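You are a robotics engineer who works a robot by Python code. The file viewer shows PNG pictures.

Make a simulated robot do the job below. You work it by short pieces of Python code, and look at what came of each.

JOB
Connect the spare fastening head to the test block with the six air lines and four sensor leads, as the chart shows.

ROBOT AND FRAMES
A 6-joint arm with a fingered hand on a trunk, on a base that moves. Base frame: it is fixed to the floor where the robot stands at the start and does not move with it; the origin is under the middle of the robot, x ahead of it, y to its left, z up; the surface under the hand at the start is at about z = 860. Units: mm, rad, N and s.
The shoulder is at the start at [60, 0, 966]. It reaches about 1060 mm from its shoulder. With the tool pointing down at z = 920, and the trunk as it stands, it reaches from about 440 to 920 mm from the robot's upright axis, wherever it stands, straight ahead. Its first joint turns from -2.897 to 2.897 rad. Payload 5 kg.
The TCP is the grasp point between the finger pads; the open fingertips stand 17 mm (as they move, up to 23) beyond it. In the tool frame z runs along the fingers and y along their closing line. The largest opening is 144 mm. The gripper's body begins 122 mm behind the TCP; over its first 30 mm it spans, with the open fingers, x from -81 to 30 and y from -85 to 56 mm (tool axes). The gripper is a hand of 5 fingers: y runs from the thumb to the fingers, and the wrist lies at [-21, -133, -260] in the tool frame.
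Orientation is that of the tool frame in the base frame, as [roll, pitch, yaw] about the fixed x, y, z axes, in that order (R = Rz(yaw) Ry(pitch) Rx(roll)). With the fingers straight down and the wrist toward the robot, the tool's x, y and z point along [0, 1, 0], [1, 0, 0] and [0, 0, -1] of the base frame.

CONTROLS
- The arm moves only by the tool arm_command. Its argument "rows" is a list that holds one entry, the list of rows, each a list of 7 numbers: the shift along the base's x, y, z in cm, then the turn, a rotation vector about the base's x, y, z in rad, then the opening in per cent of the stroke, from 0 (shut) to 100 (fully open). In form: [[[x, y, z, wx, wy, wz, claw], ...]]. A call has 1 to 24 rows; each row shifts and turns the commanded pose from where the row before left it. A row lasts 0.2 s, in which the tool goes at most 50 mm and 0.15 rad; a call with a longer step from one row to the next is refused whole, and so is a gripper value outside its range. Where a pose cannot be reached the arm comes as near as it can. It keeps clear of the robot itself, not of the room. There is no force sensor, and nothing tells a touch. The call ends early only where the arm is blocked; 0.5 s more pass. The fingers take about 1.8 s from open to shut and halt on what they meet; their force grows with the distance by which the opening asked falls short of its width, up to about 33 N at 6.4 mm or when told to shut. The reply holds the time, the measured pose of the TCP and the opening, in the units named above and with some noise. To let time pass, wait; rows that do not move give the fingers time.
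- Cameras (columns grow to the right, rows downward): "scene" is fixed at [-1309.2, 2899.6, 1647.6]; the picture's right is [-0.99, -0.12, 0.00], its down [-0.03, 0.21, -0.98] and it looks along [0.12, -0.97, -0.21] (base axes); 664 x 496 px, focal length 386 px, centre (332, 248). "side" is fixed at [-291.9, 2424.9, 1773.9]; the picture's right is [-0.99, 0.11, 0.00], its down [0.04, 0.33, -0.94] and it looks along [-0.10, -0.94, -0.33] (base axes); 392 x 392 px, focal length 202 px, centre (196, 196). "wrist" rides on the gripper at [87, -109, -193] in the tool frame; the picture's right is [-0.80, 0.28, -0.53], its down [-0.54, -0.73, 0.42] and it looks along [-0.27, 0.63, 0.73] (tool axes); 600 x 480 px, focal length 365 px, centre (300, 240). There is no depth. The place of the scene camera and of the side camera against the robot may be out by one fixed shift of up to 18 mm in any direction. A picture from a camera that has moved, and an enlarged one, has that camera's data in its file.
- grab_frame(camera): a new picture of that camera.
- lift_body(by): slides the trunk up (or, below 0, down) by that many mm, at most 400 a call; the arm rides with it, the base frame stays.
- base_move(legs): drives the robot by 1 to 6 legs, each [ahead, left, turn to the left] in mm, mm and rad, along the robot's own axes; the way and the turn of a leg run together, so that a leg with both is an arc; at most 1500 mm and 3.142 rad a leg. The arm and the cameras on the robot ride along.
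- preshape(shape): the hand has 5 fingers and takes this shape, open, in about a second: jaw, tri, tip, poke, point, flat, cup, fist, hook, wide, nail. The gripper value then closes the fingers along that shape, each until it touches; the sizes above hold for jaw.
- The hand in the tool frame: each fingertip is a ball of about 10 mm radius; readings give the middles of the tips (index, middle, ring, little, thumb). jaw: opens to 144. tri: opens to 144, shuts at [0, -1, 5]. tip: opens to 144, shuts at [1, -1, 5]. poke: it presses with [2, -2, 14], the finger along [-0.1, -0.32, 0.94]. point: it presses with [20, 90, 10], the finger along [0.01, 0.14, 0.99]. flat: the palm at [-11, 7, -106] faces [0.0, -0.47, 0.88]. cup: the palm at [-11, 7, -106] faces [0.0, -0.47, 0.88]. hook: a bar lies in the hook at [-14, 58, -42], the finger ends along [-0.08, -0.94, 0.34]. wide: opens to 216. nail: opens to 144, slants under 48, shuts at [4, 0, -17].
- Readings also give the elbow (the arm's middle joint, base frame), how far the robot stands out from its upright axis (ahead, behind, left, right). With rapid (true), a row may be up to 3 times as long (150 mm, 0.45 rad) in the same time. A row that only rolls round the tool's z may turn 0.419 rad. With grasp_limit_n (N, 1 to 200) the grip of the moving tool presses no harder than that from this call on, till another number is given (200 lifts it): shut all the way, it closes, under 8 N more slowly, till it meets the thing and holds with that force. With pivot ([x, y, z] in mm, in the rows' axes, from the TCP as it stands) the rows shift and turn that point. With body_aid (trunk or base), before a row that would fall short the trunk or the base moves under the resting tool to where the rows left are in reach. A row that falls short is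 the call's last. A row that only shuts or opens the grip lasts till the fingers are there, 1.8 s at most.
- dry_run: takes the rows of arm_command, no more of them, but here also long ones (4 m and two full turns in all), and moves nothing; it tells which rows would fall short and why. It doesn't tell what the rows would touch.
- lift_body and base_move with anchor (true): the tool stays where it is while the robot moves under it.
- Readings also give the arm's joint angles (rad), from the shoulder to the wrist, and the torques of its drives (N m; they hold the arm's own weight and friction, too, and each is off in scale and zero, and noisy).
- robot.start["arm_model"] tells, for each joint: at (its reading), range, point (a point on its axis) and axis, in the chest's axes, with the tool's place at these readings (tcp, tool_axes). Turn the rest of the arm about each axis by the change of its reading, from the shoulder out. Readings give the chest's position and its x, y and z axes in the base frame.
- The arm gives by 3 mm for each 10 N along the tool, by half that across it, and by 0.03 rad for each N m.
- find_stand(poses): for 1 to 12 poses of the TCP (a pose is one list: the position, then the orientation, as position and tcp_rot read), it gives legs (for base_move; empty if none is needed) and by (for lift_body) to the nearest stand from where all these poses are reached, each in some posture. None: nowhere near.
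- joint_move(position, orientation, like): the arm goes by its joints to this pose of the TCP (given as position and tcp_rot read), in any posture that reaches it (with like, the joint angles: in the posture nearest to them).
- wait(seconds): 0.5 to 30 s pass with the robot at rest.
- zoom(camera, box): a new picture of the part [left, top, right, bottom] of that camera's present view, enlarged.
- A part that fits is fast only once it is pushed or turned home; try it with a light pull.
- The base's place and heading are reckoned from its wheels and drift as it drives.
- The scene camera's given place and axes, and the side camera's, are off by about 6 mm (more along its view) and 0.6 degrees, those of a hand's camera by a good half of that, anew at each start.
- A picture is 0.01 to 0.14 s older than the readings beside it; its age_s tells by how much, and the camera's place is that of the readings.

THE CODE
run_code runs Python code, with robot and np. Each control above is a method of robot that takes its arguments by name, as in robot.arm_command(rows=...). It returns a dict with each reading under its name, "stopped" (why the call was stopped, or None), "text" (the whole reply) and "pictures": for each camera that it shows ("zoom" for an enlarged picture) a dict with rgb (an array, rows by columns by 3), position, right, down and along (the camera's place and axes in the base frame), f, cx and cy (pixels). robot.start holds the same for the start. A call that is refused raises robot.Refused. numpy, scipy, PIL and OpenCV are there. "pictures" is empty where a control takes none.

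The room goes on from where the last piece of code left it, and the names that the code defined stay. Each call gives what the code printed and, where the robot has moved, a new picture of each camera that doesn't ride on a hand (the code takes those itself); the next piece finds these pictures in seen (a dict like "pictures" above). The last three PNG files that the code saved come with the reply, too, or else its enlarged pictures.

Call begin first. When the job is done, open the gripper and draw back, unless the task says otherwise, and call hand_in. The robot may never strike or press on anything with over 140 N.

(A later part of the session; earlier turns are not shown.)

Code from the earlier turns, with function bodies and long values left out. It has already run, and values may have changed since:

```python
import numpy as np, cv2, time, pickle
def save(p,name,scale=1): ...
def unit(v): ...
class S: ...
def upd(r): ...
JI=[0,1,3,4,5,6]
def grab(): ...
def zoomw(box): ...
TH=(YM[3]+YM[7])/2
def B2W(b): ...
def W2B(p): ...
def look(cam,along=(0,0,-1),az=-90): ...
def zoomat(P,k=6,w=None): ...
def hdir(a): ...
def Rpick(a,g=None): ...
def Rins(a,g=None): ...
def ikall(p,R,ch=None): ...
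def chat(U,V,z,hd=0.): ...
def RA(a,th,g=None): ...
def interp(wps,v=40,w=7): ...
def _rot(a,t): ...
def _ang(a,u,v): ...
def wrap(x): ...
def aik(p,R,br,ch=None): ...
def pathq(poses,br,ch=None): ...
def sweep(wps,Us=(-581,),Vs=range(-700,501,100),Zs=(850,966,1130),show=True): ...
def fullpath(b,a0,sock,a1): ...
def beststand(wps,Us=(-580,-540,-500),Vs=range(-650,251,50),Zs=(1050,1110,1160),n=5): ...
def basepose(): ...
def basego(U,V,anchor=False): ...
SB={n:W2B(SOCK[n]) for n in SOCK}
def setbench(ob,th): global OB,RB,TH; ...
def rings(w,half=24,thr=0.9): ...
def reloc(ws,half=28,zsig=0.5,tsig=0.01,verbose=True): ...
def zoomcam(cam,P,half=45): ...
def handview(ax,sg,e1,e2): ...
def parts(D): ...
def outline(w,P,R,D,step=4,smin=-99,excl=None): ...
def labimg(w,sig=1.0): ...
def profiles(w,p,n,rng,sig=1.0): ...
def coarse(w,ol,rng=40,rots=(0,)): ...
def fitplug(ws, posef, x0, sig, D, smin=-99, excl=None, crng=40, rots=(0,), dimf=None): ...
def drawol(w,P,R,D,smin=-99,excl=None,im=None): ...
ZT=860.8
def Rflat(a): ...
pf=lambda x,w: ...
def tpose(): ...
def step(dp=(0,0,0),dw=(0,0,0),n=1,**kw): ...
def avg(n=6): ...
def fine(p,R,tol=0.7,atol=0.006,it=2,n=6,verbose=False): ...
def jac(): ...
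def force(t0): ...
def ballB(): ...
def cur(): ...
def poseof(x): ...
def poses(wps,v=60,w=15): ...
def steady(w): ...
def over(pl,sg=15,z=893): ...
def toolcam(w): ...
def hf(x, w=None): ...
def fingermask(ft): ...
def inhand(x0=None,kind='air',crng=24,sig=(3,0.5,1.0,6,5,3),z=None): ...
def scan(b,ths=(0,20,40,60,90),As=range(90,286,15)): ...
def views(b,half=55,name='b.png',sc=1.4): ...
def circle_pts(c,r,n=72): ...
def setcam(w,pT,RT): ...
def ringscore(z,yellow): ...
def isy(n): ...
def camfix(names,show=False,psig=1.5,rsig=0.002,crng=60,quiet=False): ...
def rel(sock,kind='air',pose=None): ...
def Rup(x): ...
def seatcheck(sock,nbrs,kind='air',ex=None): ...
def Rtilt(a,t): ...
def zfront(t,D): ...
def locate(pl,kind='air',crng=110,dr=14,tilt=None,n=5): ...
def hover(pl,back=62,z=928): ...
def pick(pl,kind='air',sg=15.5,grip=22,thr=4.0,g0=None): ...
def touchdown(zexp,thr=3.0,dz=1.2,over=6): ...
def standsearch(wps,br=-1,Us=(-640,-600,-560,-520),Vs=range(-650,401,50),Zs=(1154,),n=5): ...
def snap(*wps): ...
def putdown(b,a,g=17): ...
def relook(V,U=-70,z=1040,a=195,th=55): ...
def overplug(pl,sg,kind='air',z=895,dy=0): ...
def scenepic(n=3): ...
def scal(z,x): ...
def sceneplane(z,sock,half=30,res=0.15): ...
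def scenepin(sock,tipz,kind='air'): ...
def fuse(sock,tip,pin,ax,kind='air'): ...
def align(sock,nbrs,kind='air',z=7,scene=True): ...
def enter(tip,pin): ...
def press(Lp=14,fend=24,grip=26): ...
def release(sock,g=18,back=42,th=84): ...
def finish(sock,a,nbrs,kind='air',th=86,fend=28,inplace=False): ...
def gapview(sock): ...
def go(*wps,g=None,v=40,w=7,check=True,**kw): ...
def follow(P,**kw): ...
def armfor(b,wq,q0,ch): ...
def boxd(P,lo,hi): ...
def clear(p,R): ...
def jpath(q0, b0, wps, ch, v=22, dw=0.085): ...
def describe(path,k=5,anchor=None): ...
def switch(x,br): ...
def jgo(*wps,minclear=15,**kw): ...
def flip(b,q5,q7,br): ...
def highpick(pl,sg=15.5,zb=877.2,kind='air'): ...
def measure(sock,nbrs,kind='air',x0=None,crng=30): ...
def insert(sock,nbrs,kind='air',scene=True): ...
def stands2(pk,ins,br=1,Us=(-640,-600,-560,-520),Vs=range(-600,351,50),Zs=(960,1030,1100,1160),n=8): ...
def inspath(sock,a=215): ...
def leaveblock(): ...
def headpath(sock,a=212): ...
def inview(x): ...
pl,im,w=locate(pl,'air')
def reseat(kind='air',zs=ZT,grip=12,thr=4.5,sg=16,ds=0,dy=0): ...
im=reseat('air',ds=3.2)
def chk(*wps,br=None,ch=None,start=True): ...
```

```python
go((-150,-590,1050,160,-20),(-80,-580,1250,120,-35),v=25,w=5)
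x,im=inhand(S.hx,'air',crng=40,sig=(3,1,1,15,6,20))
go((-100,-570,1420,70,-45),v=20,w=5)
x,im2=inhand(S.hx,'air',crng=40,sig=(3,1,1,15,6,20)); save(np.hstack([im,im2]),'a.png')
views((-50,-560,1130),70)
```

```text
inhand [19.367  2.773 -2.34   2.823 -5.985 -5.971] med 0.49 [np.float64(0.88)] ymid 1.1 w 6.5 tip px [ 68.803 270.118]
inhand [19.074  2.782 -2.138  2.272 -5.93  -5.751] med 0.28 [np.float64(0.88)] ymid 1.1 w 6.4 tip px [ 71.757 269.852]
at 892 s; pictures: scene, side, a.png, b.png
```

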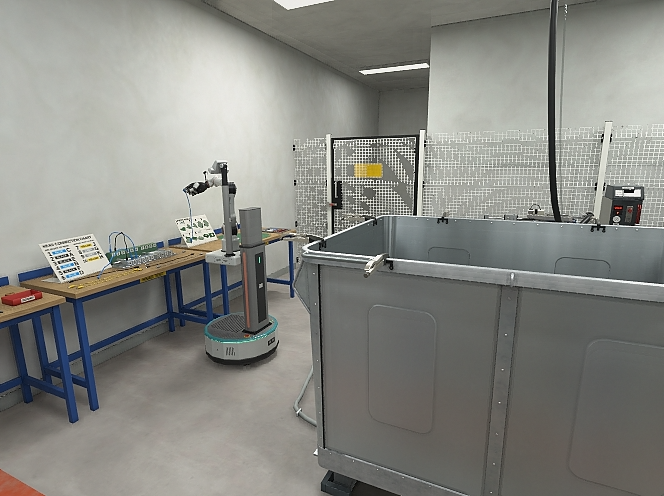

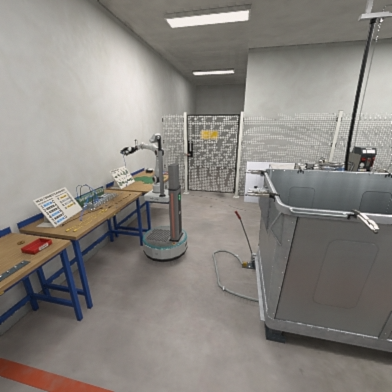

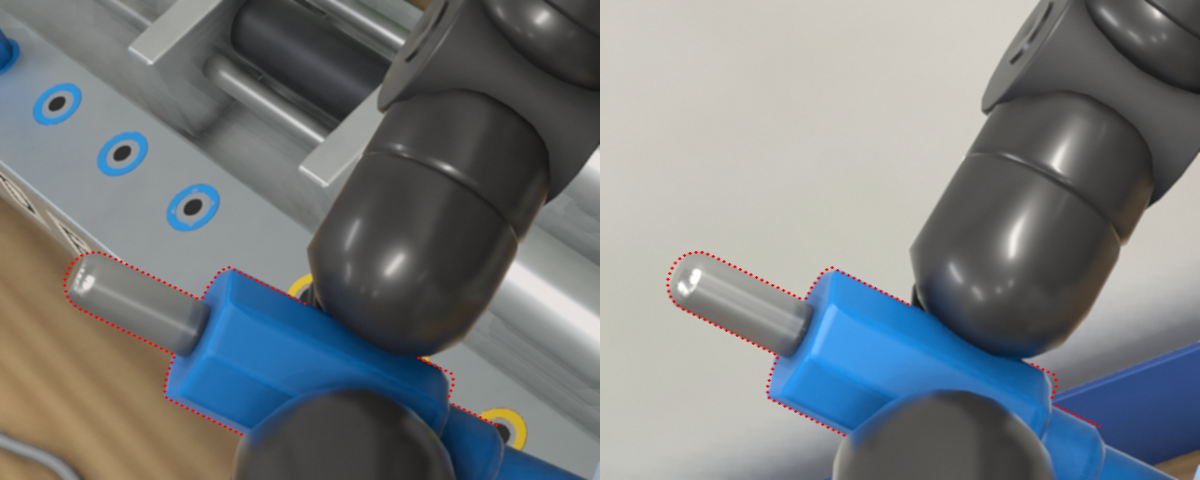

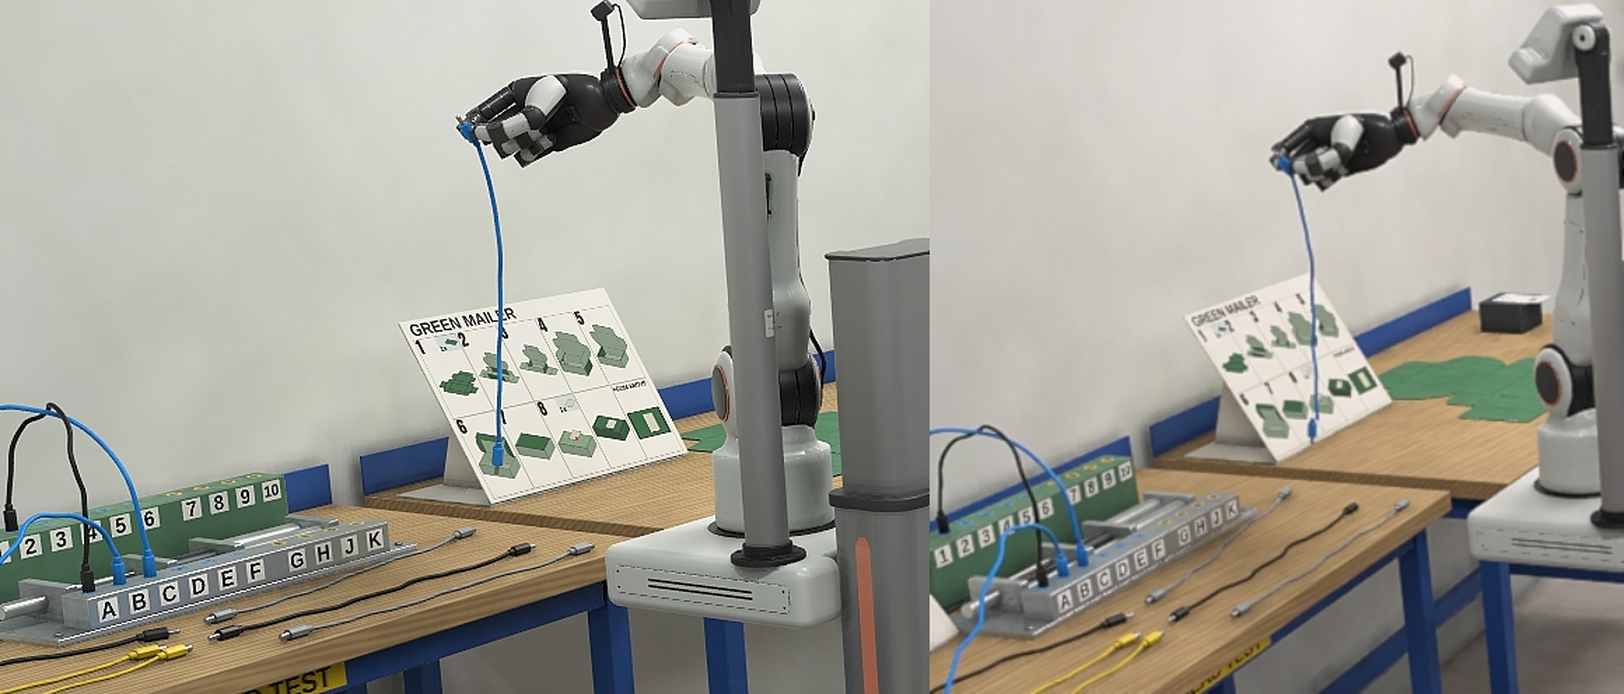

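```python
for (U,V) in [(-620,-200),(-620,-100)]:
    ch=chat(U,V,1104,TH); print((U,V))
    q1=aik(*poseof(np.array(headpath('D')[0],float)),1,ch); print(q1, aik(*poseof(np.array(headpath('D')[2],float)),1,ch))
    q0=armfor(np.array([U+546,V-20,1420.]),S.q[4:],S.q,ch)[0]
    wps=[(-120,100,1400,0.8,0.9,-0.2),(-100,250,1380,0.8,0.6,0.1),(-100,250,1320,0.8,0.6,0.2),(-85,130,1260,0.8,0.7,0.7),(-60,-20,1170,0.8,1.0,1.3),(-25,-151,1060,*q1[4:])]
    p=jpath(q0,np.array([U+546,V-20,1420.]),wps,ch); describe(p,3)
```

```text
(-620, -200)
[0.387 0.348 0.    2.055 0.798 1.628 2.114] [0.335 0.616 0.    2.015 0.964 1.585 1.845]
[ -77. -199. 1419.] pin [0.22 0.68 0.7 ] y [ 0.95 -0.32  0.01] q [ 0.55 -0.33  1.88  0.8   1.34 -0.47] wall 352 
[ -86. -135. 1415.] pin [0.16 0.71 0.69] y [ 0.97 -0.25  0.03] q [ 0.4  -0.39  1.93  0.8   1.25 -0.42] wall 359 
[ -95.  -71. 1411.] pin [0.1  0.73 0.67] y [ 0.99 -0.17  0.04] q [ 0.24 -0.42  1.96  0.8   1.15 -0.36] wall 365 
[-105.   -7. 1407.] pin [0.03 0.75 0.67] y [ 1.   -0.08  0.05] q [ 0.07 -0.42  1.96  0.8   1.06 -0.3 ] wall 371 
[-114.   57. 1403.] pin [-0.04  0.75  0.66] y [1.   0.01 0.05] q [-0.1  -0.39  1.95  0.8   0.96 -0.24] wall 377 
[-117.  121. 1397.] pin [-0.08  0.74  0.66] y [1.   0.08 0.04] q [-0.26 -0.32  1.91  0.8   0.86 -0.16] wall 379 
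[-109.  186. 1389.] pin [-0.07  0.73  0.68] y [1.  0.1 0. ] q [-0.41 -0.22  1.84  0.8   0.73 -0.03] wall 369 
[-100.  250. 1380.] pin [-0.06  0.71  0.7 ] y [ 0.99  0.1  -0.02] q [-0.54 -0.12  1.77  0.8   0.6   0.1 ] chart 352 
[-100.  250. 1320.] pin [0.09 0.71 0.7 ] y [ 0.98  0.06 -0.19] q [-0.54 -0.09  1.85  0.8   0.6   0.2 ] chart 322 
[ -94.  199. 1294.] pin [0.36 0.61 0.7 ] y [ 0.91 -0.07 -0.41] q [-0.45 -0.16  1.97  0.8   0.64  0.41] chart 309 
[ -87.  147. 1269.] pin [0.62 0.45 0.65] y [ 0.77 -0.16 -0.62] q [-0.36 -0.22  2.07  0.8   0.69  0.63] head 284 
[ -79.   97. 1240.] pin [0.82 0.25 0.51] y [ 0.56 -0.2  -0.81] q [-0.26 -0.25  2.15  0.8   0.77  0.83] head 263 
[ -71.   47. 1210.] pin [0.95 0.02 0.3 ] y [ 0.3  -0.16 -0.94] q [-0.14 -0.25  2.21  0.8   0.87  1.03] head 234 
[ -63.   -3. 1180.] pin [ 0.98 -0.2   0.04] y [ 0.03 -0.04 -1.  ] q [-0.03 -0.23  2.24  0.8   0.97  1.23] head 203 
[ -53.  -46. 1148.] pin [ 0.87 -0.36 -0.32] y [-0.27  0.2  -0.94] q [ 0.09 -0.15  2.24  0.8   1.13  1.46] head 180 
[ -43.  -86. 1115.] pin [ 0.61 -0.39 -0.69] y [-0.5   0.49 -0.72] q [ 0.21 -0.02  2.19  0.8   1.31  1.71] head 167 
[ -32. -125. 1082.] pin [ 0.25 -0.25 -0.94] y [-0.57  0.74 -0.35] q [0.32 0.13 2.13 0.8  1.5  1.95] head 148 
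[ -25. -151. 1060.] pin [-0.   -0.08 -1.  ] y [-0.53  0.85 -0.06] q [0.39 0.26 2.07 0.8  1.63 2.11] head 135 
(-620, -100)
[0.57  0.448 0.    1.899 0.584 1.813 2.041] [0.52  0.687 0.    1.873 0.736 1.729 1.833]
[ -78. -100. 1418.] pin [0.23 0.68 0.7 ] y [ 0.95 -0.33  0.01] q [ 0.55 -0.34  1.89  0.8   1.33 -0.47] wall 354 
[ -91.  -40. 1413.] pin [0.19 0.71 0.68] y [ 0.96 -0.29  0.04] q [ 0.4  -0.43  1.96  0.8   1.2  -0.39] wall 365 
[-103.   20. 1407.] pin [0.14 0.73 0.67] y [ 0.97 -0.24  0.06] q [ 0.24 -0.49  2.02  0.8   1.07 -0.31] wall 376 
[-116.   80. 1402.] pin [0.08 0.75 0.66] y [ 0.98 -0.17  0.08] q [ 0.06 -0.52  2.05  0.8   0.94 -0.23] wall 386 
[-114.  143. 1394.] pin [0.05 0.74 0.67] y [ 0.99 -0.11  0.05] q [-0.12 -0.47  2.04  0.8   0.81 -0.11] wall 382 
[-106.  207. 1386.] pin [0.04 0.72 0.69] y [ 1.   -0.07  0.01] q [-0.28 -0.38  1.99  0.8   0.69  0.01] wall 371 
[-100.  250. 1360.] pin [0.09 0.7  0.71] y [ 1.   -0.06 -0.07] q [-0.38 -0.3   1.98  0.8   0.6   0.13] chart 350 
[ -98.  233. 1311.] pin [0.28 0.65 0.71] y [ 0.96 -0.13 -0.25] q [-0.35 -0.3   2.07  0.8   0.61  0.27] chart 326 
[ -91.  181. 1286.] pin [0.53 0.48 0.7 ] y [ 0.85 -0.25 -0.47] q [-0.25 -0.36  2.17  0.8   0.66  0.49] head 306 
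[ -85.  130. 1260.] pin [0.74 0.25 0.63] y [ 0.68 -0.31 -0.67] q [-0.15 -0.4   2.25  0.8   0.7   0.7 ] head 280 
[ -77.   80. 1230.] pin [ 0.89 -0.    0.46] y [ 0.44 -0.28 -0.85] q [-0.02 -0.39  2.3   0.8   0.8   0.9 ] head 257 
[ -68.   30. 1200.] pin [ 0.94 -0.25  0.23] y [ 0.19 -0.17 -0.97] q [ 0.1  -0.36  2.32  0.8   0.9   1.1 ] head 224 
[ -60.  -20. 1170.] pin [ 0.89 -0.46 -0.05] y [-0.04  0.02 -1.  ] q [ 0.22 -0.3   2.33  0.8   1.    1.3 ] head 196 
[ -50.  -59. 1137.] pin [ 0.73 -0.51 -0.45] y [-0.32  0.33 -0.89] q [ 0.34 -0.14  2.24  0.74  1.24  1.52] head 176 
[ -39.  -99. 1104.] pin [ 0.45 -0.42 -0.79] y [-0.5   0.62 -0.61] q [0.45 0.06 2.12 0.67 1.49 1.74] head 160 
[ -29. -138. 1071.] pin [ 0.1  -0.18 -0.98] y [-0.54  0.81 -0.21] q [0.54 0.28 1.97 0.61 1.73 1.97] head 142 
[ -25. -151. 1060.] pin [-0.01 -0.09 -1.  ] y [-0.53  0.85 -0.07] q [0.57 0.36 1.91 0.58 1.81 2.04] head 135
at 892 s; pictures: none, as the robot has not moved
```

```python
basego(-625,-380); robot.wait(seconds=1.0); basego(-620,-220); upd(robot.wait(seconds=2))
jgo((-120,100,1410,0.8,0.9,-0.2),(-115,280,1385,0.8,0.6,0.1)); upd(robot.wait(seconds=2))
x,im=inhand(S.hx,'air',crng=40,sig=(3,1,1,15,6,20))
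z4,z5=views((-100,200,1080),75); print(cur())
```

```text
base (array([-619.256, -385.794]), np.float64(-0.013175341552026265))
base (array([-618.591, -218.099]), np.float64(-0.015175341552026267))
inhand [ 18.946   2.68   -1.889   2.751  -6.121 -11.064] med 0.41 [np.float64(0.87)] ymid 1.2 w 6.8 tip px [ 73.735 268.539]
[-117.296  280.623 1384.654   99.927  -44.525]
at 911 s; pictures: scene, side, b.png
```

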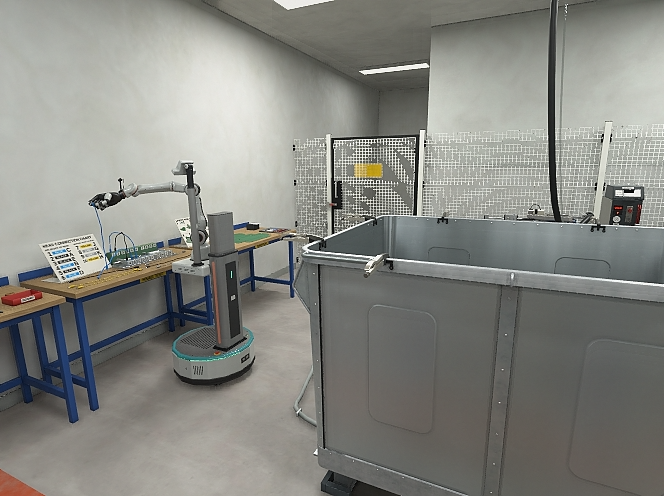

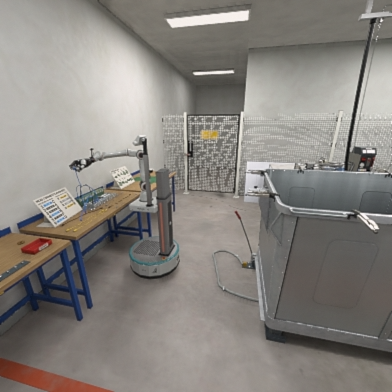

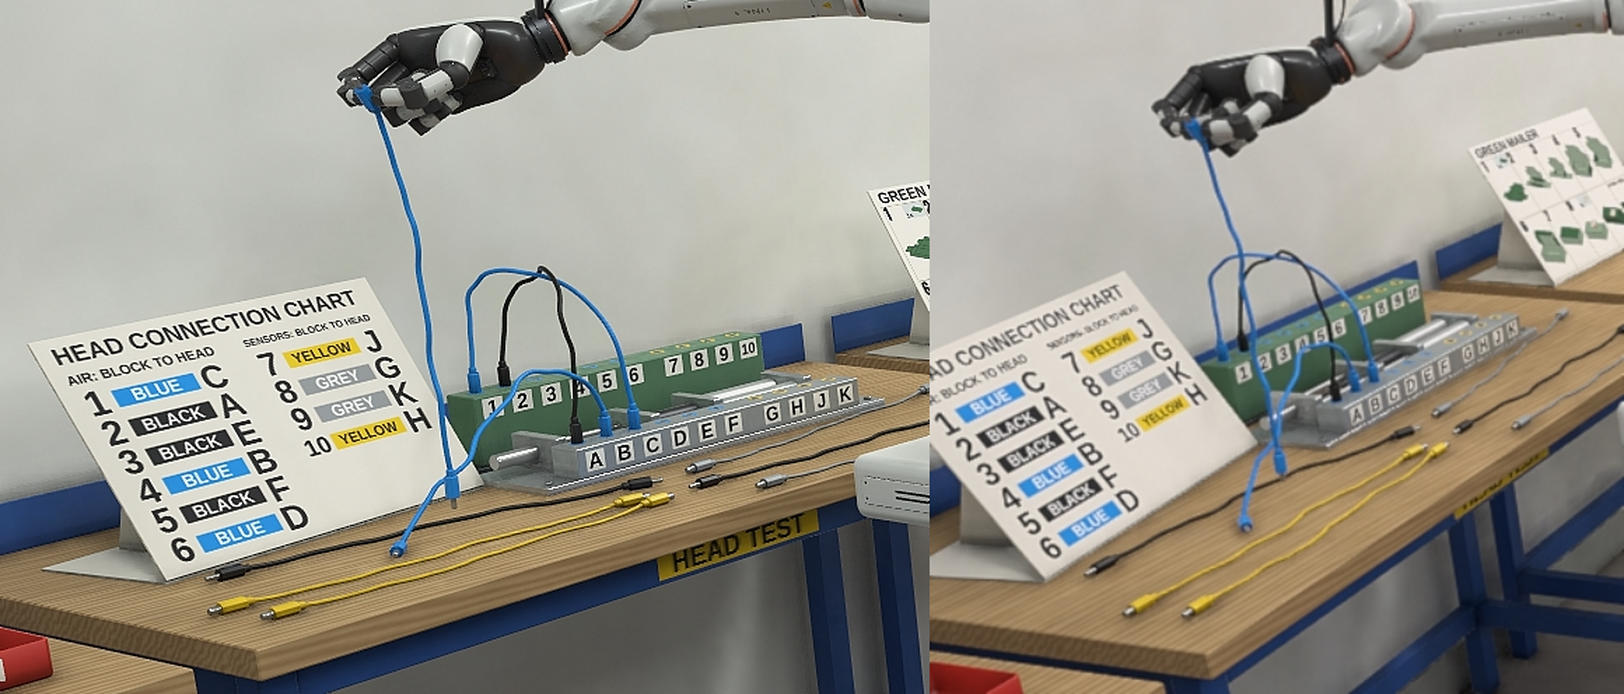

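```python
def tri2(z4,z5,p4,p5,sc=1.4):
    a=np.array(p4)/sc; b=(np.array(p5)/sc-[z4['rgb'].shape[1],0])*z5['rgb'].shape[0]/z4['rgb'].shape[0]
    A=np.zeros((3,3)); c=np.zeros(3)
    for z,uv in ((z4,a),(z5,b)):
        d=unit(np.array(z['along'])+np.array(z['right'])*(uv[0]-z['cx'])/z['f']+np.array(z['down'])*(uv[1]-z['cy'])/z['f']); M=np.eye(3)-np.outer(d,d); A+=M; c+=M@np.array(z['position'])
    return W2B(np.linalg.solve(A,c))
print('A',tri2(z4,z5,(576,443),(1336,396)),'tip',tri2(z4,z5,(454,508),(1283,478)),'Bloose',tri2(z4,z5,(394,555),(1244,530)),'held',tri2(z4,z5,(367,100),(1194,130)))
```

```text
A [ -3.034  -1.628 916.026] tip [-104.595  238.382  901.142] Bloose [-101.163  314.833  862.772] held [-136.146  300.851 1385.194]
at 911 s; pictures: none, as the robot has not moved
```

```python
jgo((-130,285,1383,0.8,0.6,0.1),(-130,285,1346,0.8,0.6,0.12)); step()
jgo((-122,220,1325,0.8,0.62,0.3),(-95,130,1262,0.8,0.7,0.7),(-65,0,1170,0.8,1.0,1.3))
x,im=inhand(S.hx,'air',crng=40,sig=(3,1,1,15,6,20))
z4,z5=views((-100,100,1020),65,'a.png')
q1=aik(*poseof(np.array((-25,-130,1040,212,80),float)),1); print(q1)
jgo((-25,-130,1040,*q1[4:]))
x,im2=inhand(S.hx,'air',crng=40,sig=(3,1,1,15,6,20)); save(np.hstack([im,im2]),'c.png')
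z4,z5=views((-100,50,980),60)
```

```text
inhand [ 19.34    3.339  -2.141   2.789  -3.8   -12.579] med 0.53 [np.float64(0.88)] ymid 1.1 w 4.9 tip px [ 64.865 278.177]
[0.269 0.266 0.    2.062 0.823 1.53  2.318]
inhand [19.506  3.586 -2.119  2.185 -3.234 -9.131] med 0.39 [np.float64(0.84)] ymid 1.1 w 5.4 tip px [ 61.987 279.955]
at 921 s; pictures: scene, side, a.png, c.png, b.png
```

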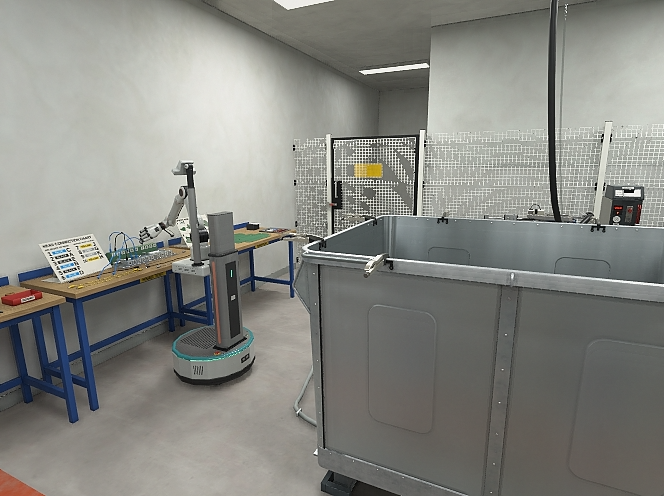

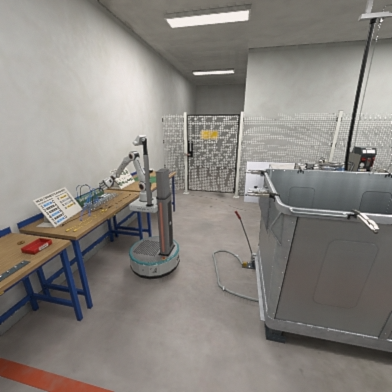

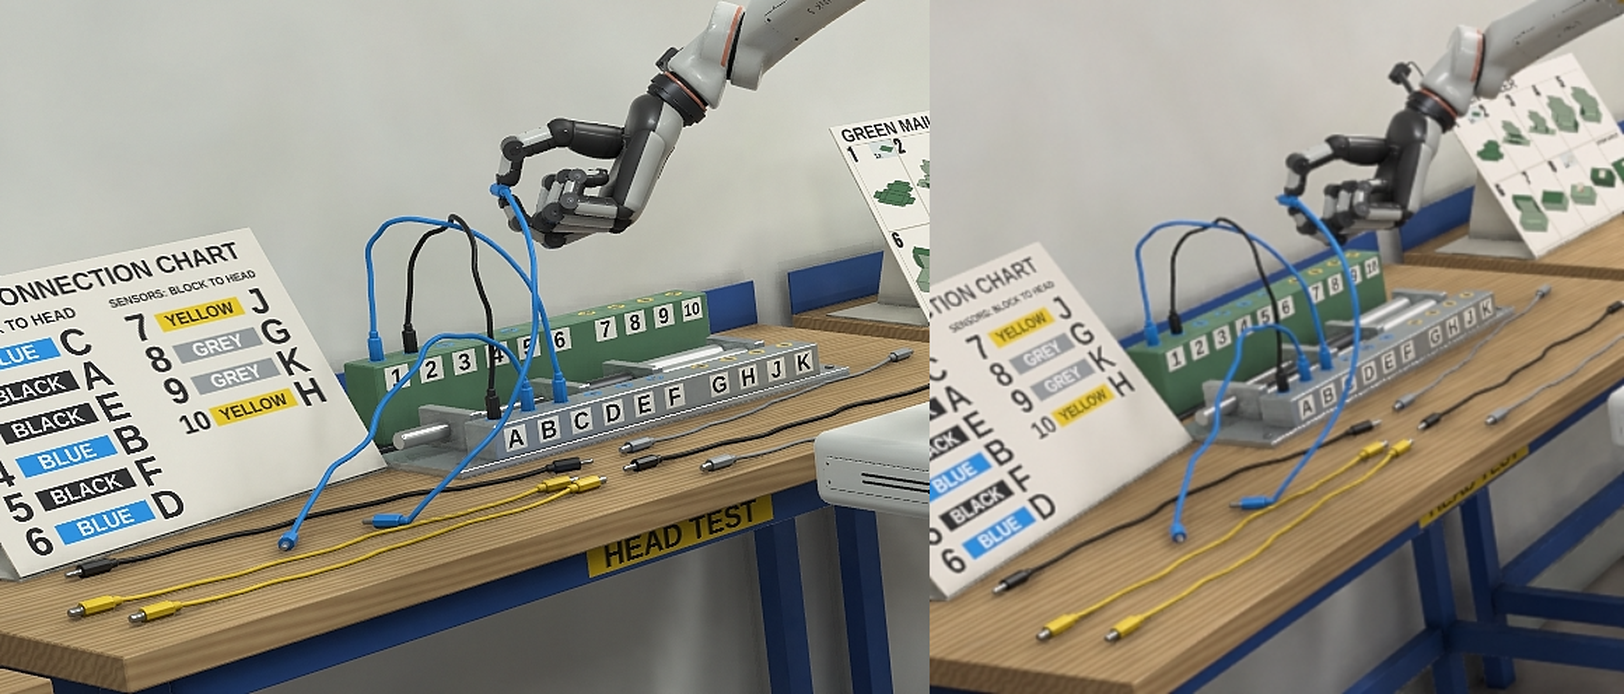

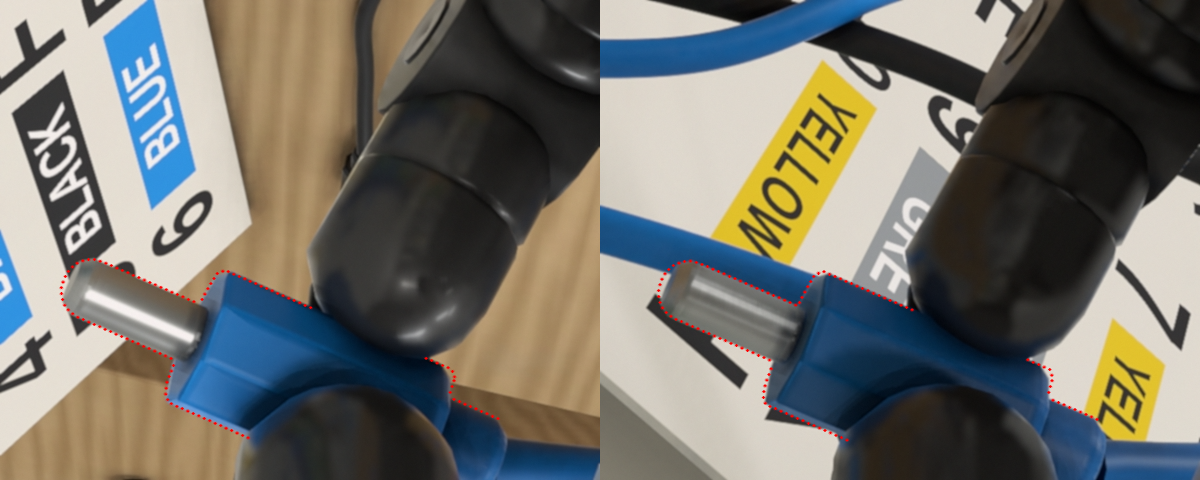

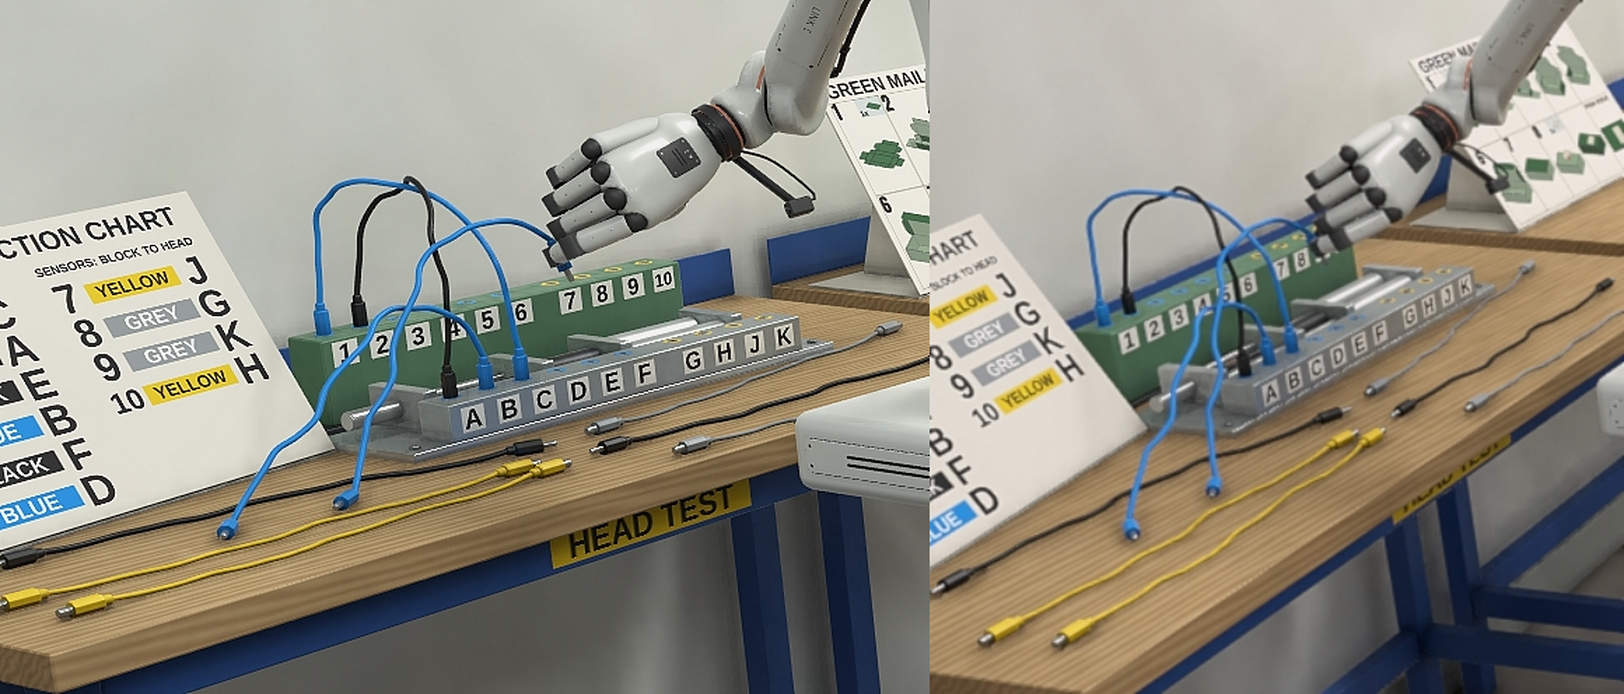

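```python
s=SB['D']; go((s[0]-8,s[1]-8,s[2]+80,212,90),v=20); avg(3); w=steady(grab()); reloc([w]); save(w['rgb'],'a.png',1.3)
print(S.q)
```

```text
reloc ['E', 'F'] shift [1.939 1.452 0.06 ] dth 0.0017 rms px 0.04
[0.309 0.449 0.    2.072 0.935 1.607 1.946]
at 923 s; pictures: scene, side, a.png
```

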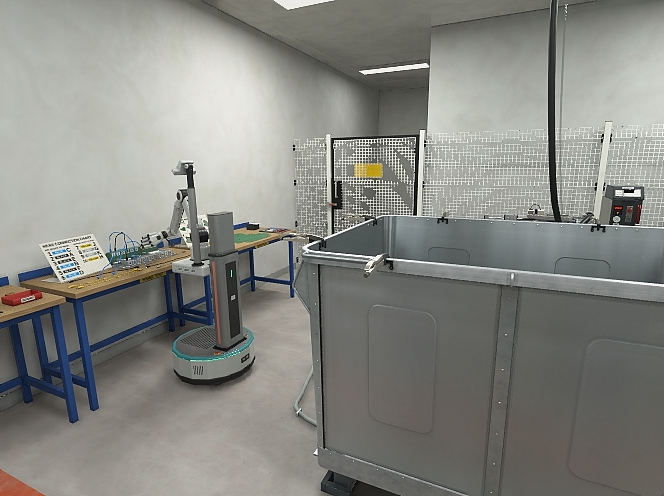

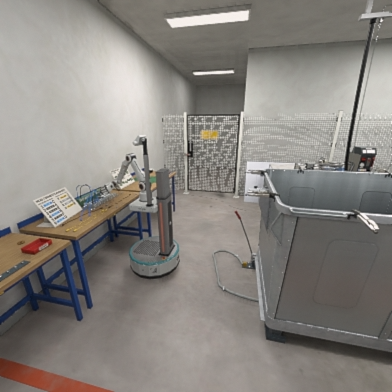

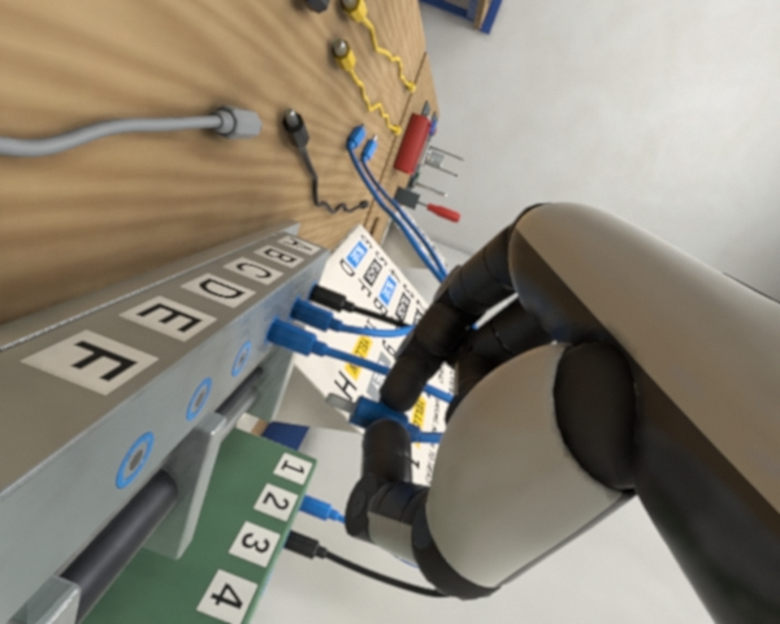

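```python
s=SB['D']; go((s[0]-3,s[1]-3,s[2]+70,212,90),v=20)
ok=insert('D',['D','E','F'],'air'); print(ok)
```

```text
inhand [19.391  2.405 -4.42   2.744 -3.584 -9.409] med 0.37 [np.float64(0.93)] ymid 1.2 w 5.5 tip px [ 64.796 280.713]
camfix [('D', np.float32(0.92)), ('E', np.float32(0.93)), ('F', np.float32(0.89))] cam shift [-0.438 -0.659  0.934] rot [-0.464 -0.05  -0.818] med 0.31 bias 1.05
tip rel [ 1.318 -1.524 36.101] pinch axis pt [ 1.306 -4.245 69.381] tilt 4.7 axis [ 0.     0.081 -0.997]
tip rel [ 1.318 -1.524 36.101] pinch axis pt [ 1.306 -4.245 69.381] tilt 4.7 axis [ 0.     0.081 -0.997]
inhand [19.331  2.327 -4.652  3.41  -3.824 -5.192] med 0.42 [np.float64(0.89)] ymid 1.2 w 5.4 tip px [ 65.466 281.576]
camfix [('D', np.float32(0.83)), ('E', np.float32(0.73)), ('F', np.float32(0.87))] cam shift [ 0.412 -0.713  1.215] rot [0.367 1.156 0.449] med 0.26 bias 1.09
tip rel [1.608 0.833 8.062] pinch axis pt [ 1.374 -2.226 41.252] tilt 5.3 axis [ 0.007  0.092 -0.996]
scene: pin at 1.50 mm (score 8) along [-0.612 -0.791]
  range correction -2.8
inhand [19.365  2.09  -5.701  2.775 -3.123 -6.802] med 0.33 [np.float64(0.88)] ymid 1.0 w 5.1 tip px [ 64.132 284.745]
camfix [('D', np.float32(0.83)), ('E', np.float32(0.68)), ('F', np.float32(0.87))] cam shift [-1.343  0.864  1.021] rot [0.595 0.892 0.096] med 0.31 bias 1.11
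tip rel [1.886 2.289 6.647] pinch axis pt [ 1.759 -0.235 39.916] tilt 4.3 axis [ 0.004  0.076 -0.997]
scene: pin at 0.45 mm (score 11) along [-0.612 -0.791]
  range correction -3.1
fused tip [ 0.273 -0.387  6.647]
enter  [-2.0 F-0.5] [-3.9 F0.2] [-4.1 F2.7] [-6.0 F4.5] [-5.7 F7.8] w 5.0 ok True
press  [-9.1 F4] [-9.2 F7] [-11.6 F6] [-12.8 F13] [-13.4 F16] [-13.6 F22] [-15.0 F23] [-18.3 F17] [-20.3 F17] [-20.6 F22] [-22.5 F25] Fxy [-5.534 -6.99 ] w 4.5
True
at 952 s; pictures: scene, side, a.png, c.png
```

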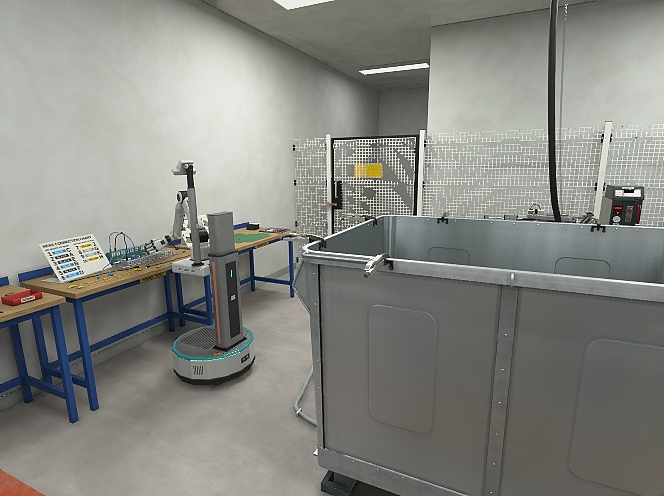

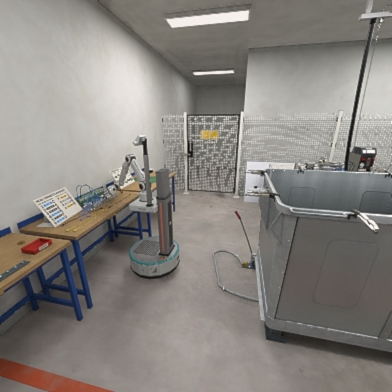

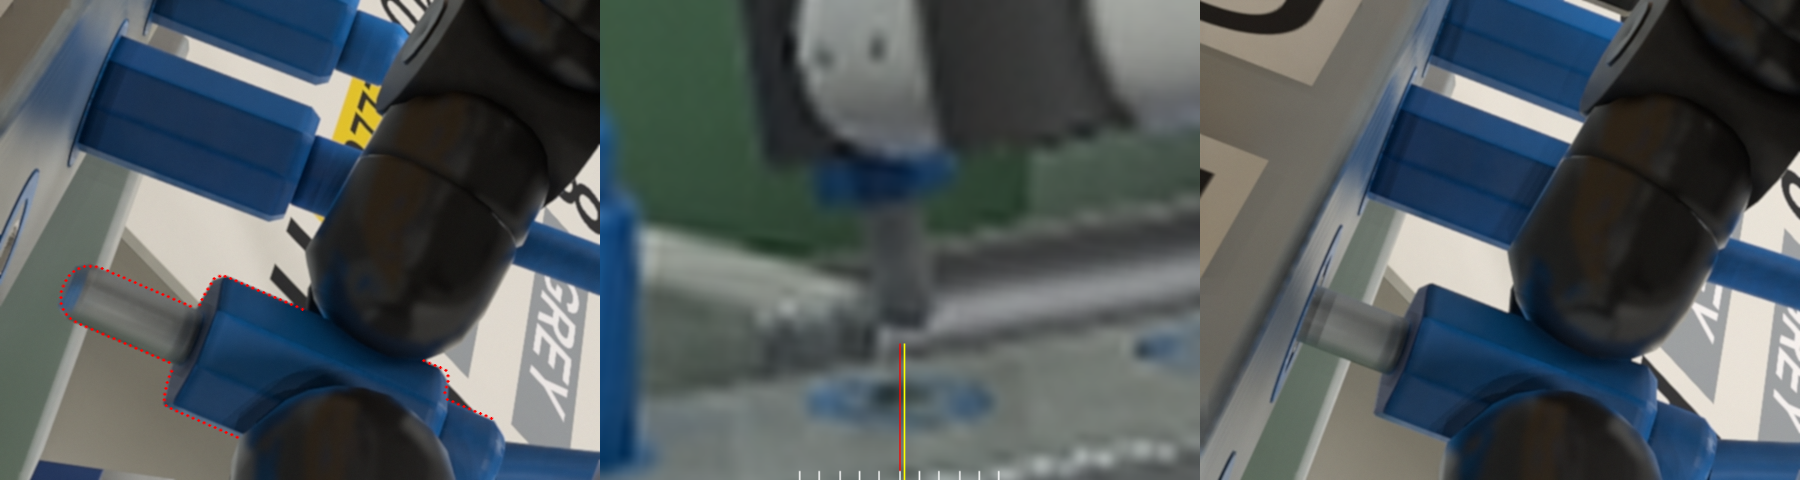

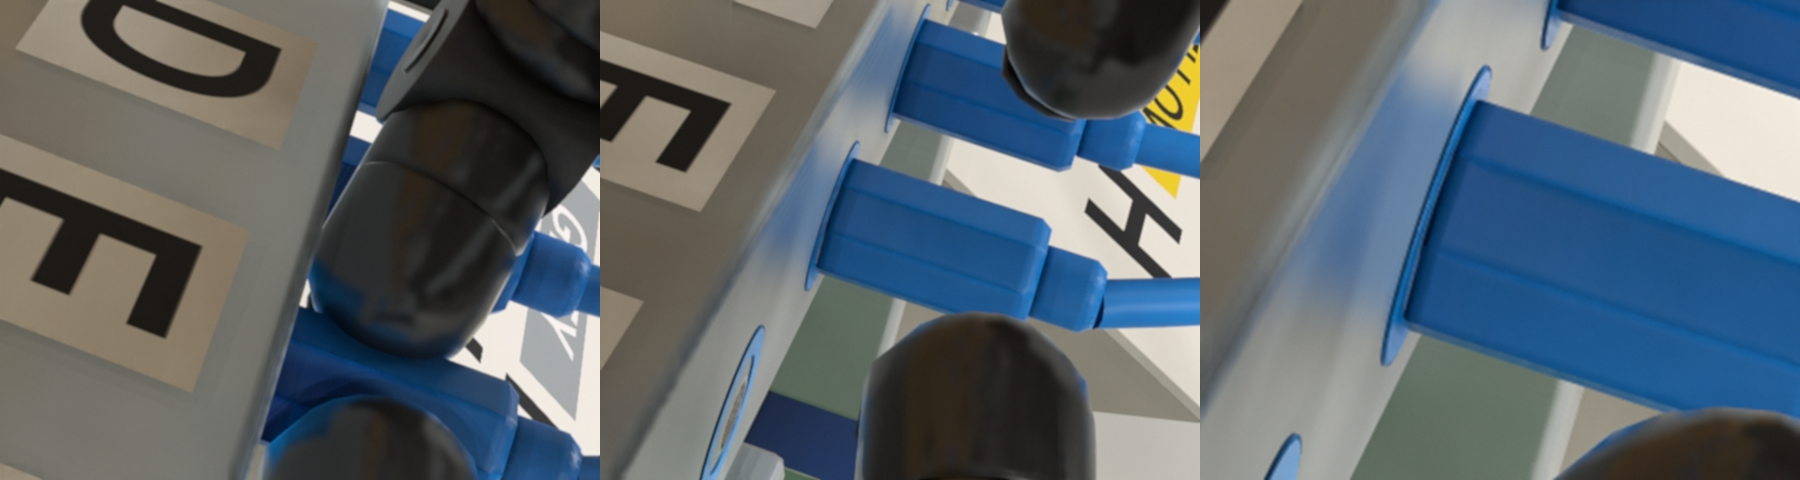

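```python
print(cur(),S.q)
chk(hover([-177,-25,867,90]),(-177,-42,872,90,0),(-177,-100,1100,90,-25),start=False)
for (U,V) in [(-620,-220),(-620,-320),(-660,-320),(-660,-400)]:
    ch=chat(U,V,1104,TH); print(U,V); chk(hover([-177,-25,867,90]),(-177,-42,872,90,0),(-177,-120,1100,90,-25),(-177,-200,1400,80,-45),ch=ch,start=False); chk(*headpath('E'),ch=ch,start=False); chk(*inspath('3'),ch=ch,start=False)
```

```text
[ -32.325 -163.238  934.352  212.013   83.942] [0.354 0.513 0.    2.082 0.876 1.543 1.972]
margin -0.12 clear 0
   (np.float64(-177.0), np.float64(-87.0), 928, 90, 0) [-0.13 -0.16  2.68  1.88  0.25 -1.71]
   (-177, -42, 872, 90, 0) [-0.31  0.07  2.67  2.76  0.38 -2.53]
   (-177, -100, 1100, 90, -25) [ 0.24 -0.42  2.56  0.98  0.97 -1.07]
-620 -220
margin -0.12 clear 0
   (np.float64(-177.0), np.float64(-87.0), 928, 90, 0) [-0.11 -0.16  2.68  1.87  0.26 -1.7 ]
   (-177, -42, 872, 90, 0) [-0.28  0.07  2.67  2.75  0.38 -2.52]
   (-177, -120, 1100, 90, -25) [ 0.34 -0.39  2.54  0.94  1.04 -1.13]
   (-177, -200, 1400, 80, -45) [ 0.71 -0.48  2.04  0.7   1.71 -0.73]
margin 0.54 clear 1
   (np.float64(-25.0076232732518), np.float64(-192.9970651784848), np.float64(1021.3380039335922), 212, 85) [0.43 0.37 2.03 0.75 1.67 2.1 ]
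   (np.float64(-0.007623273251798119), np.float64(-167.9970651784848), np.float64(981.3380039335922), 212, 90) [0.38 0.5  2.01 0.88 1.64 1.94]
   (np.float64(-0.007623273251798119), np.float64(-167.9970651784848), np.float64(925.3380039335922), 212, 90) [0.38 0.63 1.99 0.91 1.62 1.84]
margin 0.36 clear 2
   (np.float64(164.9459547043032), np.float64(-124.03009826784705), np.float64(1091.4710421825694), 215, 80) [0.19 0.7  1.26 0.7  1.65 2.64]
   (np.float64(184.9459547043032), np.float64(-84.03009826784705), np.float64(1031.4710421825694), 215, 90) [0.15 0.8  1.33 0.94 1.57 2.38]
   (np.float64(184.9459547043032), np.float64(-84.03009826784705), np.float64(975.4710421825692), 215, 90) [0.15 0.89 1.33 0.97 1.55 2.29]
-620 -320
margin -0.5 clear 0
   (np.float64(-177.0), np.float64(-87.0), 928, 90, 0) [-0.47 -0.08  2.6  -2.9   0.13 -2.87]
   (-177, -42, 872, 90, 0) [-0.6   0.16  2.55 -2.83  0.35 -2.94]
   (-177, -120, 1100, 90, -25) [-0.05 -0.45  2.58  1.13  0.68 -0.86]
   (-177, -200, 1400, 80, -45) [ 0.37 -0.64  2.14  0.77  1.34 -0.4 ]
margin 0.43 clear 1
   (np.float64(-25.0076232732518), np.float64(-192.9970651784848), np.float64(1021.3380039335922), 212, 85) [0.22 0.3  2.13 0.98 1.48 2.17]
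   (np.float64(-0.007623273251798119), np.float64(-167.9970651784848), np.float64(981.3380039335922), 212, 90) [0.17 0.45 2.1  1.12 1.48 1.98]
   (np.float64(-0.007623273251798119), np.float64(-167.9970651784848), np.float64(925.3380039335922), 212, 90) [0.17 0.58 2.08 1.16 1.48 1.86]
margin 0.26 clear 2
   (np.float64(164.9459547043032), np.float64(-124.03009826784705), np.float64(1091.4710421825694), 215, 80) [0.04 0.66 1.32 0.83 1.47 2.74]
   (np.float64(184.9459547043032), np.float64(-84.03009826784705), np.float64(1031.4710421825694), 215, 90) [-0.    0.78  1.37  1.08  1.4   2.44]
   (np.float64(184.9459547043032), np.float64(-84.03009826784705), np.float64(975.4710421825692), 215, 90) [-0.    0.87  1.37  1.12  1.39  2.35]
-660 -320
margin -0.5 clear 0
   (np.float64(-177.0), np.float64(-87.0), 928, 90, 0) [-0.41  0.02  2.5   3.03  0.11 -2.55]
   (-177, -42, 872, 90, 0) [-0.54  0.23  2.45 -2.93  0.3  -2.87]
   (-177, -120, 1100, 90, -25) [-0.04 -0.31  2.48  1.19  0.68 -0.92]
   (-177, -200, 1400, 80, -45) [ 0.32 -0.53  2.07  0.81  1.26 -0.39]
margin 0.56 clear 1
   (np.float64(-25.0076232732518), np.float64(-192.9970651784848), np.float64(1021.3380039335922), 212, 85) [0.2  0.38 2.   0.98 1.48 2.22]
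   (np.float64(-0.007623273251798119), np.float64(-167.9970651784848), np.float64(981.3380039335922), 212, 90) [0.16 0.53 1.97 1.11 1.48 2.04]
   (np.float64(-0.007623273251798119), np.float64(-167.9970651784848), np.float64(925.3380039335922), 212, 90) [0.16 0.65 1.95 1.15 1.47 1.93]
margin 0.18 clear 2
   (np.float64(164.9459547043032), np.float64(-124.03009826784705), np.float64(1091.4710421825694), 215, 80) [0.04 0.79 1.1  0.79 1.5  2.82]
   (np.float64(184.9459547043032), np.float64(-84.03009826784705), np.float64(1031.4710421825694), 215, 90) [-0.    0.9   1.16  1.04  1.41  2.53]
   (np.float64(184.9459547043032), np.float64(-84.03009826784705), np.float64(975.4710421825692), 215, 90) [-0.    0.98  1.16  1.08  1.4   2.45]
-660 -400
margin -0.5 clear 0
   (np.float64(-177.0), np.float64(-87.0), 928, 90, 0) [-0.62  0.11  2.38 -2.08  0.17  2.7 ]
   (-177, -42, 872, 90, 0) [-0.72  0.32  2.31 -2.4   0.3   3.03]
   (-177, -120, 1100, 90, -25) [-0.31 -0.27  2.44  1.35  0.43 -0.8 ]
   (-177, -200, 1400, 80, -45) [ 0.01 -0.56  2.09  0.79  0.93 -0.1 ]
margin 0.53 clear 1
   (np.float64(-25.0076232732518), np.float64(-192.9970651784848), np.float64(1021.3380039335922), 212, 85) [0.03 0.36 2.03 1.16 1.33 2.27]
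   (np.float64(-0.007623273251798119), np.float64(-167.9970651784848), np.float64(981.3380039335922), 212, 90) [-0.01  0.51  1.99  1.29  1.35  2.07]
   (np.float64(-0.007623273251798119), np.float64(-167.9970651784848), np.float64(925.3380039335922), 212, 90) [-0.01  0.64  1.97  1.34  1.37  1.95]
margin 0.09 clear 2
   (np.float64(164.9459547043032), np.float64(-124.03009826784705), np.float64(1091.4710421825694), 215, 80) [-0.08  0.79  1.09  0.86  1.37  2.91]
   (np.float64(184.9459547043032), np.float64(-84.03009826784705), np.float64(1031.4710421825694), 215, 90) [-0.12  0.91  1.13  1.13  1.29  2.6 ]
   (np.float64(184.9459547043032), np.float64(-84.03009826784705), np.float64(975.4710421825692), 215, 90) [-0.12  0.99  1.13  1.18  1.28  2.51]
at 952 s; pictures: none, as the robot has not moved
```

```python
print({k:v for k,v in S.r.items() if k not in('pictures','text')})
stands2([hover([-177,-25,867,90]),(-177,-42,872,90,0),(-177,-120,1100,90,-25),(-177,-200,1400,80,-45)],headpath('E'),Us=(-700,-660,-620),Vs=range(-400,151,50),Zs=(960,1030,1104),n=14)
```

```text
{'stopped': None, 'time_s': 951.9, 'position': [597.7, 18.6, 929.9], 'tcp_rot': [-3.136, 1.116, -2.89], 'width': 26.0, 'shape': 'nail', 'fingertips': [[3.0, 23.8, -14.9], [-12.8, -5.6, -66.6], [-34.2, -9.9, -77.5], [-50.5, -12.1, -87.2], [2.8, -24.4, -18.1]], 'joint angles': [0.354, 0.513, 0.0, 2.082, 0.876, 1.543, 1.972], 'joint torques': [-0.07, -34.3, 1.23, -8.56, 2.07, 3.82, 0.38], 'elbow': [219.0, -8.8, 1395.1], "joints allow a turn about the tool's z of": [2.269, -1.92], 'trunk travel left (down, up)': [-514.0, 76.0], 'robot x, y, heading': [4.3, 141.9, -0.329], 'stands out': [634.0, 319.0, 319.0, 319.0], 'chest position': [4.5, 140.7, 1104.4], 'chest axes': [[0.9458, -0.3249, -0.001], [0.3249, 0.9458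, -0.0001], [0.001, -0.0002, 1.0]]}
(0.36, -700, 100, 1030, array([ 1.04,  0.49,  0.79,  0.43,  2.31, -0.9 ]), array([0.76, 1.09, 0.9 , 0.29, 2.3 , 1.99]))
(0.35, -700, 100, 1104, array([ 1.04,  0.4 ,  1.1 ,  0.46,  2.19, -1.04]), array([0.76, 1.2 , 0.87, 0.32, 2.24, 1.95]))
(0.3, -660, 150, 1104, array([ 1.14,  0.5 ,  0.96,  0.35,  2.38, -1.15]), array([0.85, 1.24, 0.8 , 0.17, 2.38, 1.84]))
(0.27, -700, 50, 1030, array([ 1.  ,  0.31,  1.04,  0.48,  2.2 , -0.89]), array([0.71, 0.96, 1.12, 0.39, 2.16, 2.  ]))
(0.27, -620, 150, 1104, array([ 1.2 ,  0.44,  1.05,  0.27,  2.47, -1.27]), array([0.89, 1.14, 1.  , 0.14, 2.36, 1.76]))
(0.26, -700, 0, 960, array([ 0.94,  0.27,  0.92,  0.5 ,  2.2 , -0.71]), array([0.65, 0.78, 1.27, 0.46, 2.11, 2.09]))
(0.26, -700, 50, 1104, array([ 1.  ,  0.26,  1.3 ,  0.51,  2.1 , -1.02]), array([0.71, 1.08, 1.1 , 0.41, 2.1 , 1.95]))
(0.26, -660, 100, 1030, array([ 1.11,  0.4 ,  0.91,  0.38,  2.39, -1.01]), array([0.8 , 0.98, 1.09, 0.26, 2.29, 1.9 ]))
(0.25, -700, 50, 960, array([ 1.  ,  0.45,  0.65,  0.46,  2.32, -0.72]), array([0.71, 0.87, 1.1 , 0.36, 2.23, 2.06]))
(0.25, -660, 100, 1104, array([ 1.11,  0.34,  1.19,  0.4 ,  2.27, -1.14]), array([0.8 , 1.1 , 1.07, 0.29, 2.21, 1.86]))
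(0.23, -660, 50, 960, array([ 1.06,  0.35,  0.8 ,  0.41,  2.4 , -0.84]), array([0.74, 0.78, 1.27, 0.33, 2.24, 1.98]))
(0.21, -700, -50, 960, array([ 0.88,  0.13,  1.1 ,  0.54,  2.09, -0.67]), array([0.58, 0.69, 1.41, 0.54, 2.  , 2.11]))
(0.2, -700, 0, 1030, array([ 0.94,  0.17,  1.22,  0.52,  2.1 , -0.85]), array([0.65, 0.87, 1.29, 0.48, 2.04, 2.02]))
(0.19, -700, 0, 1104, array([ 0.94,  0.14,  1.45,  0.56,  2.  , -0.98]), array([0.65, 0.99, 1.27, 0.51, 1.98, 1.95]))
at 952 s; pictures: none, as the robot has not moved
```

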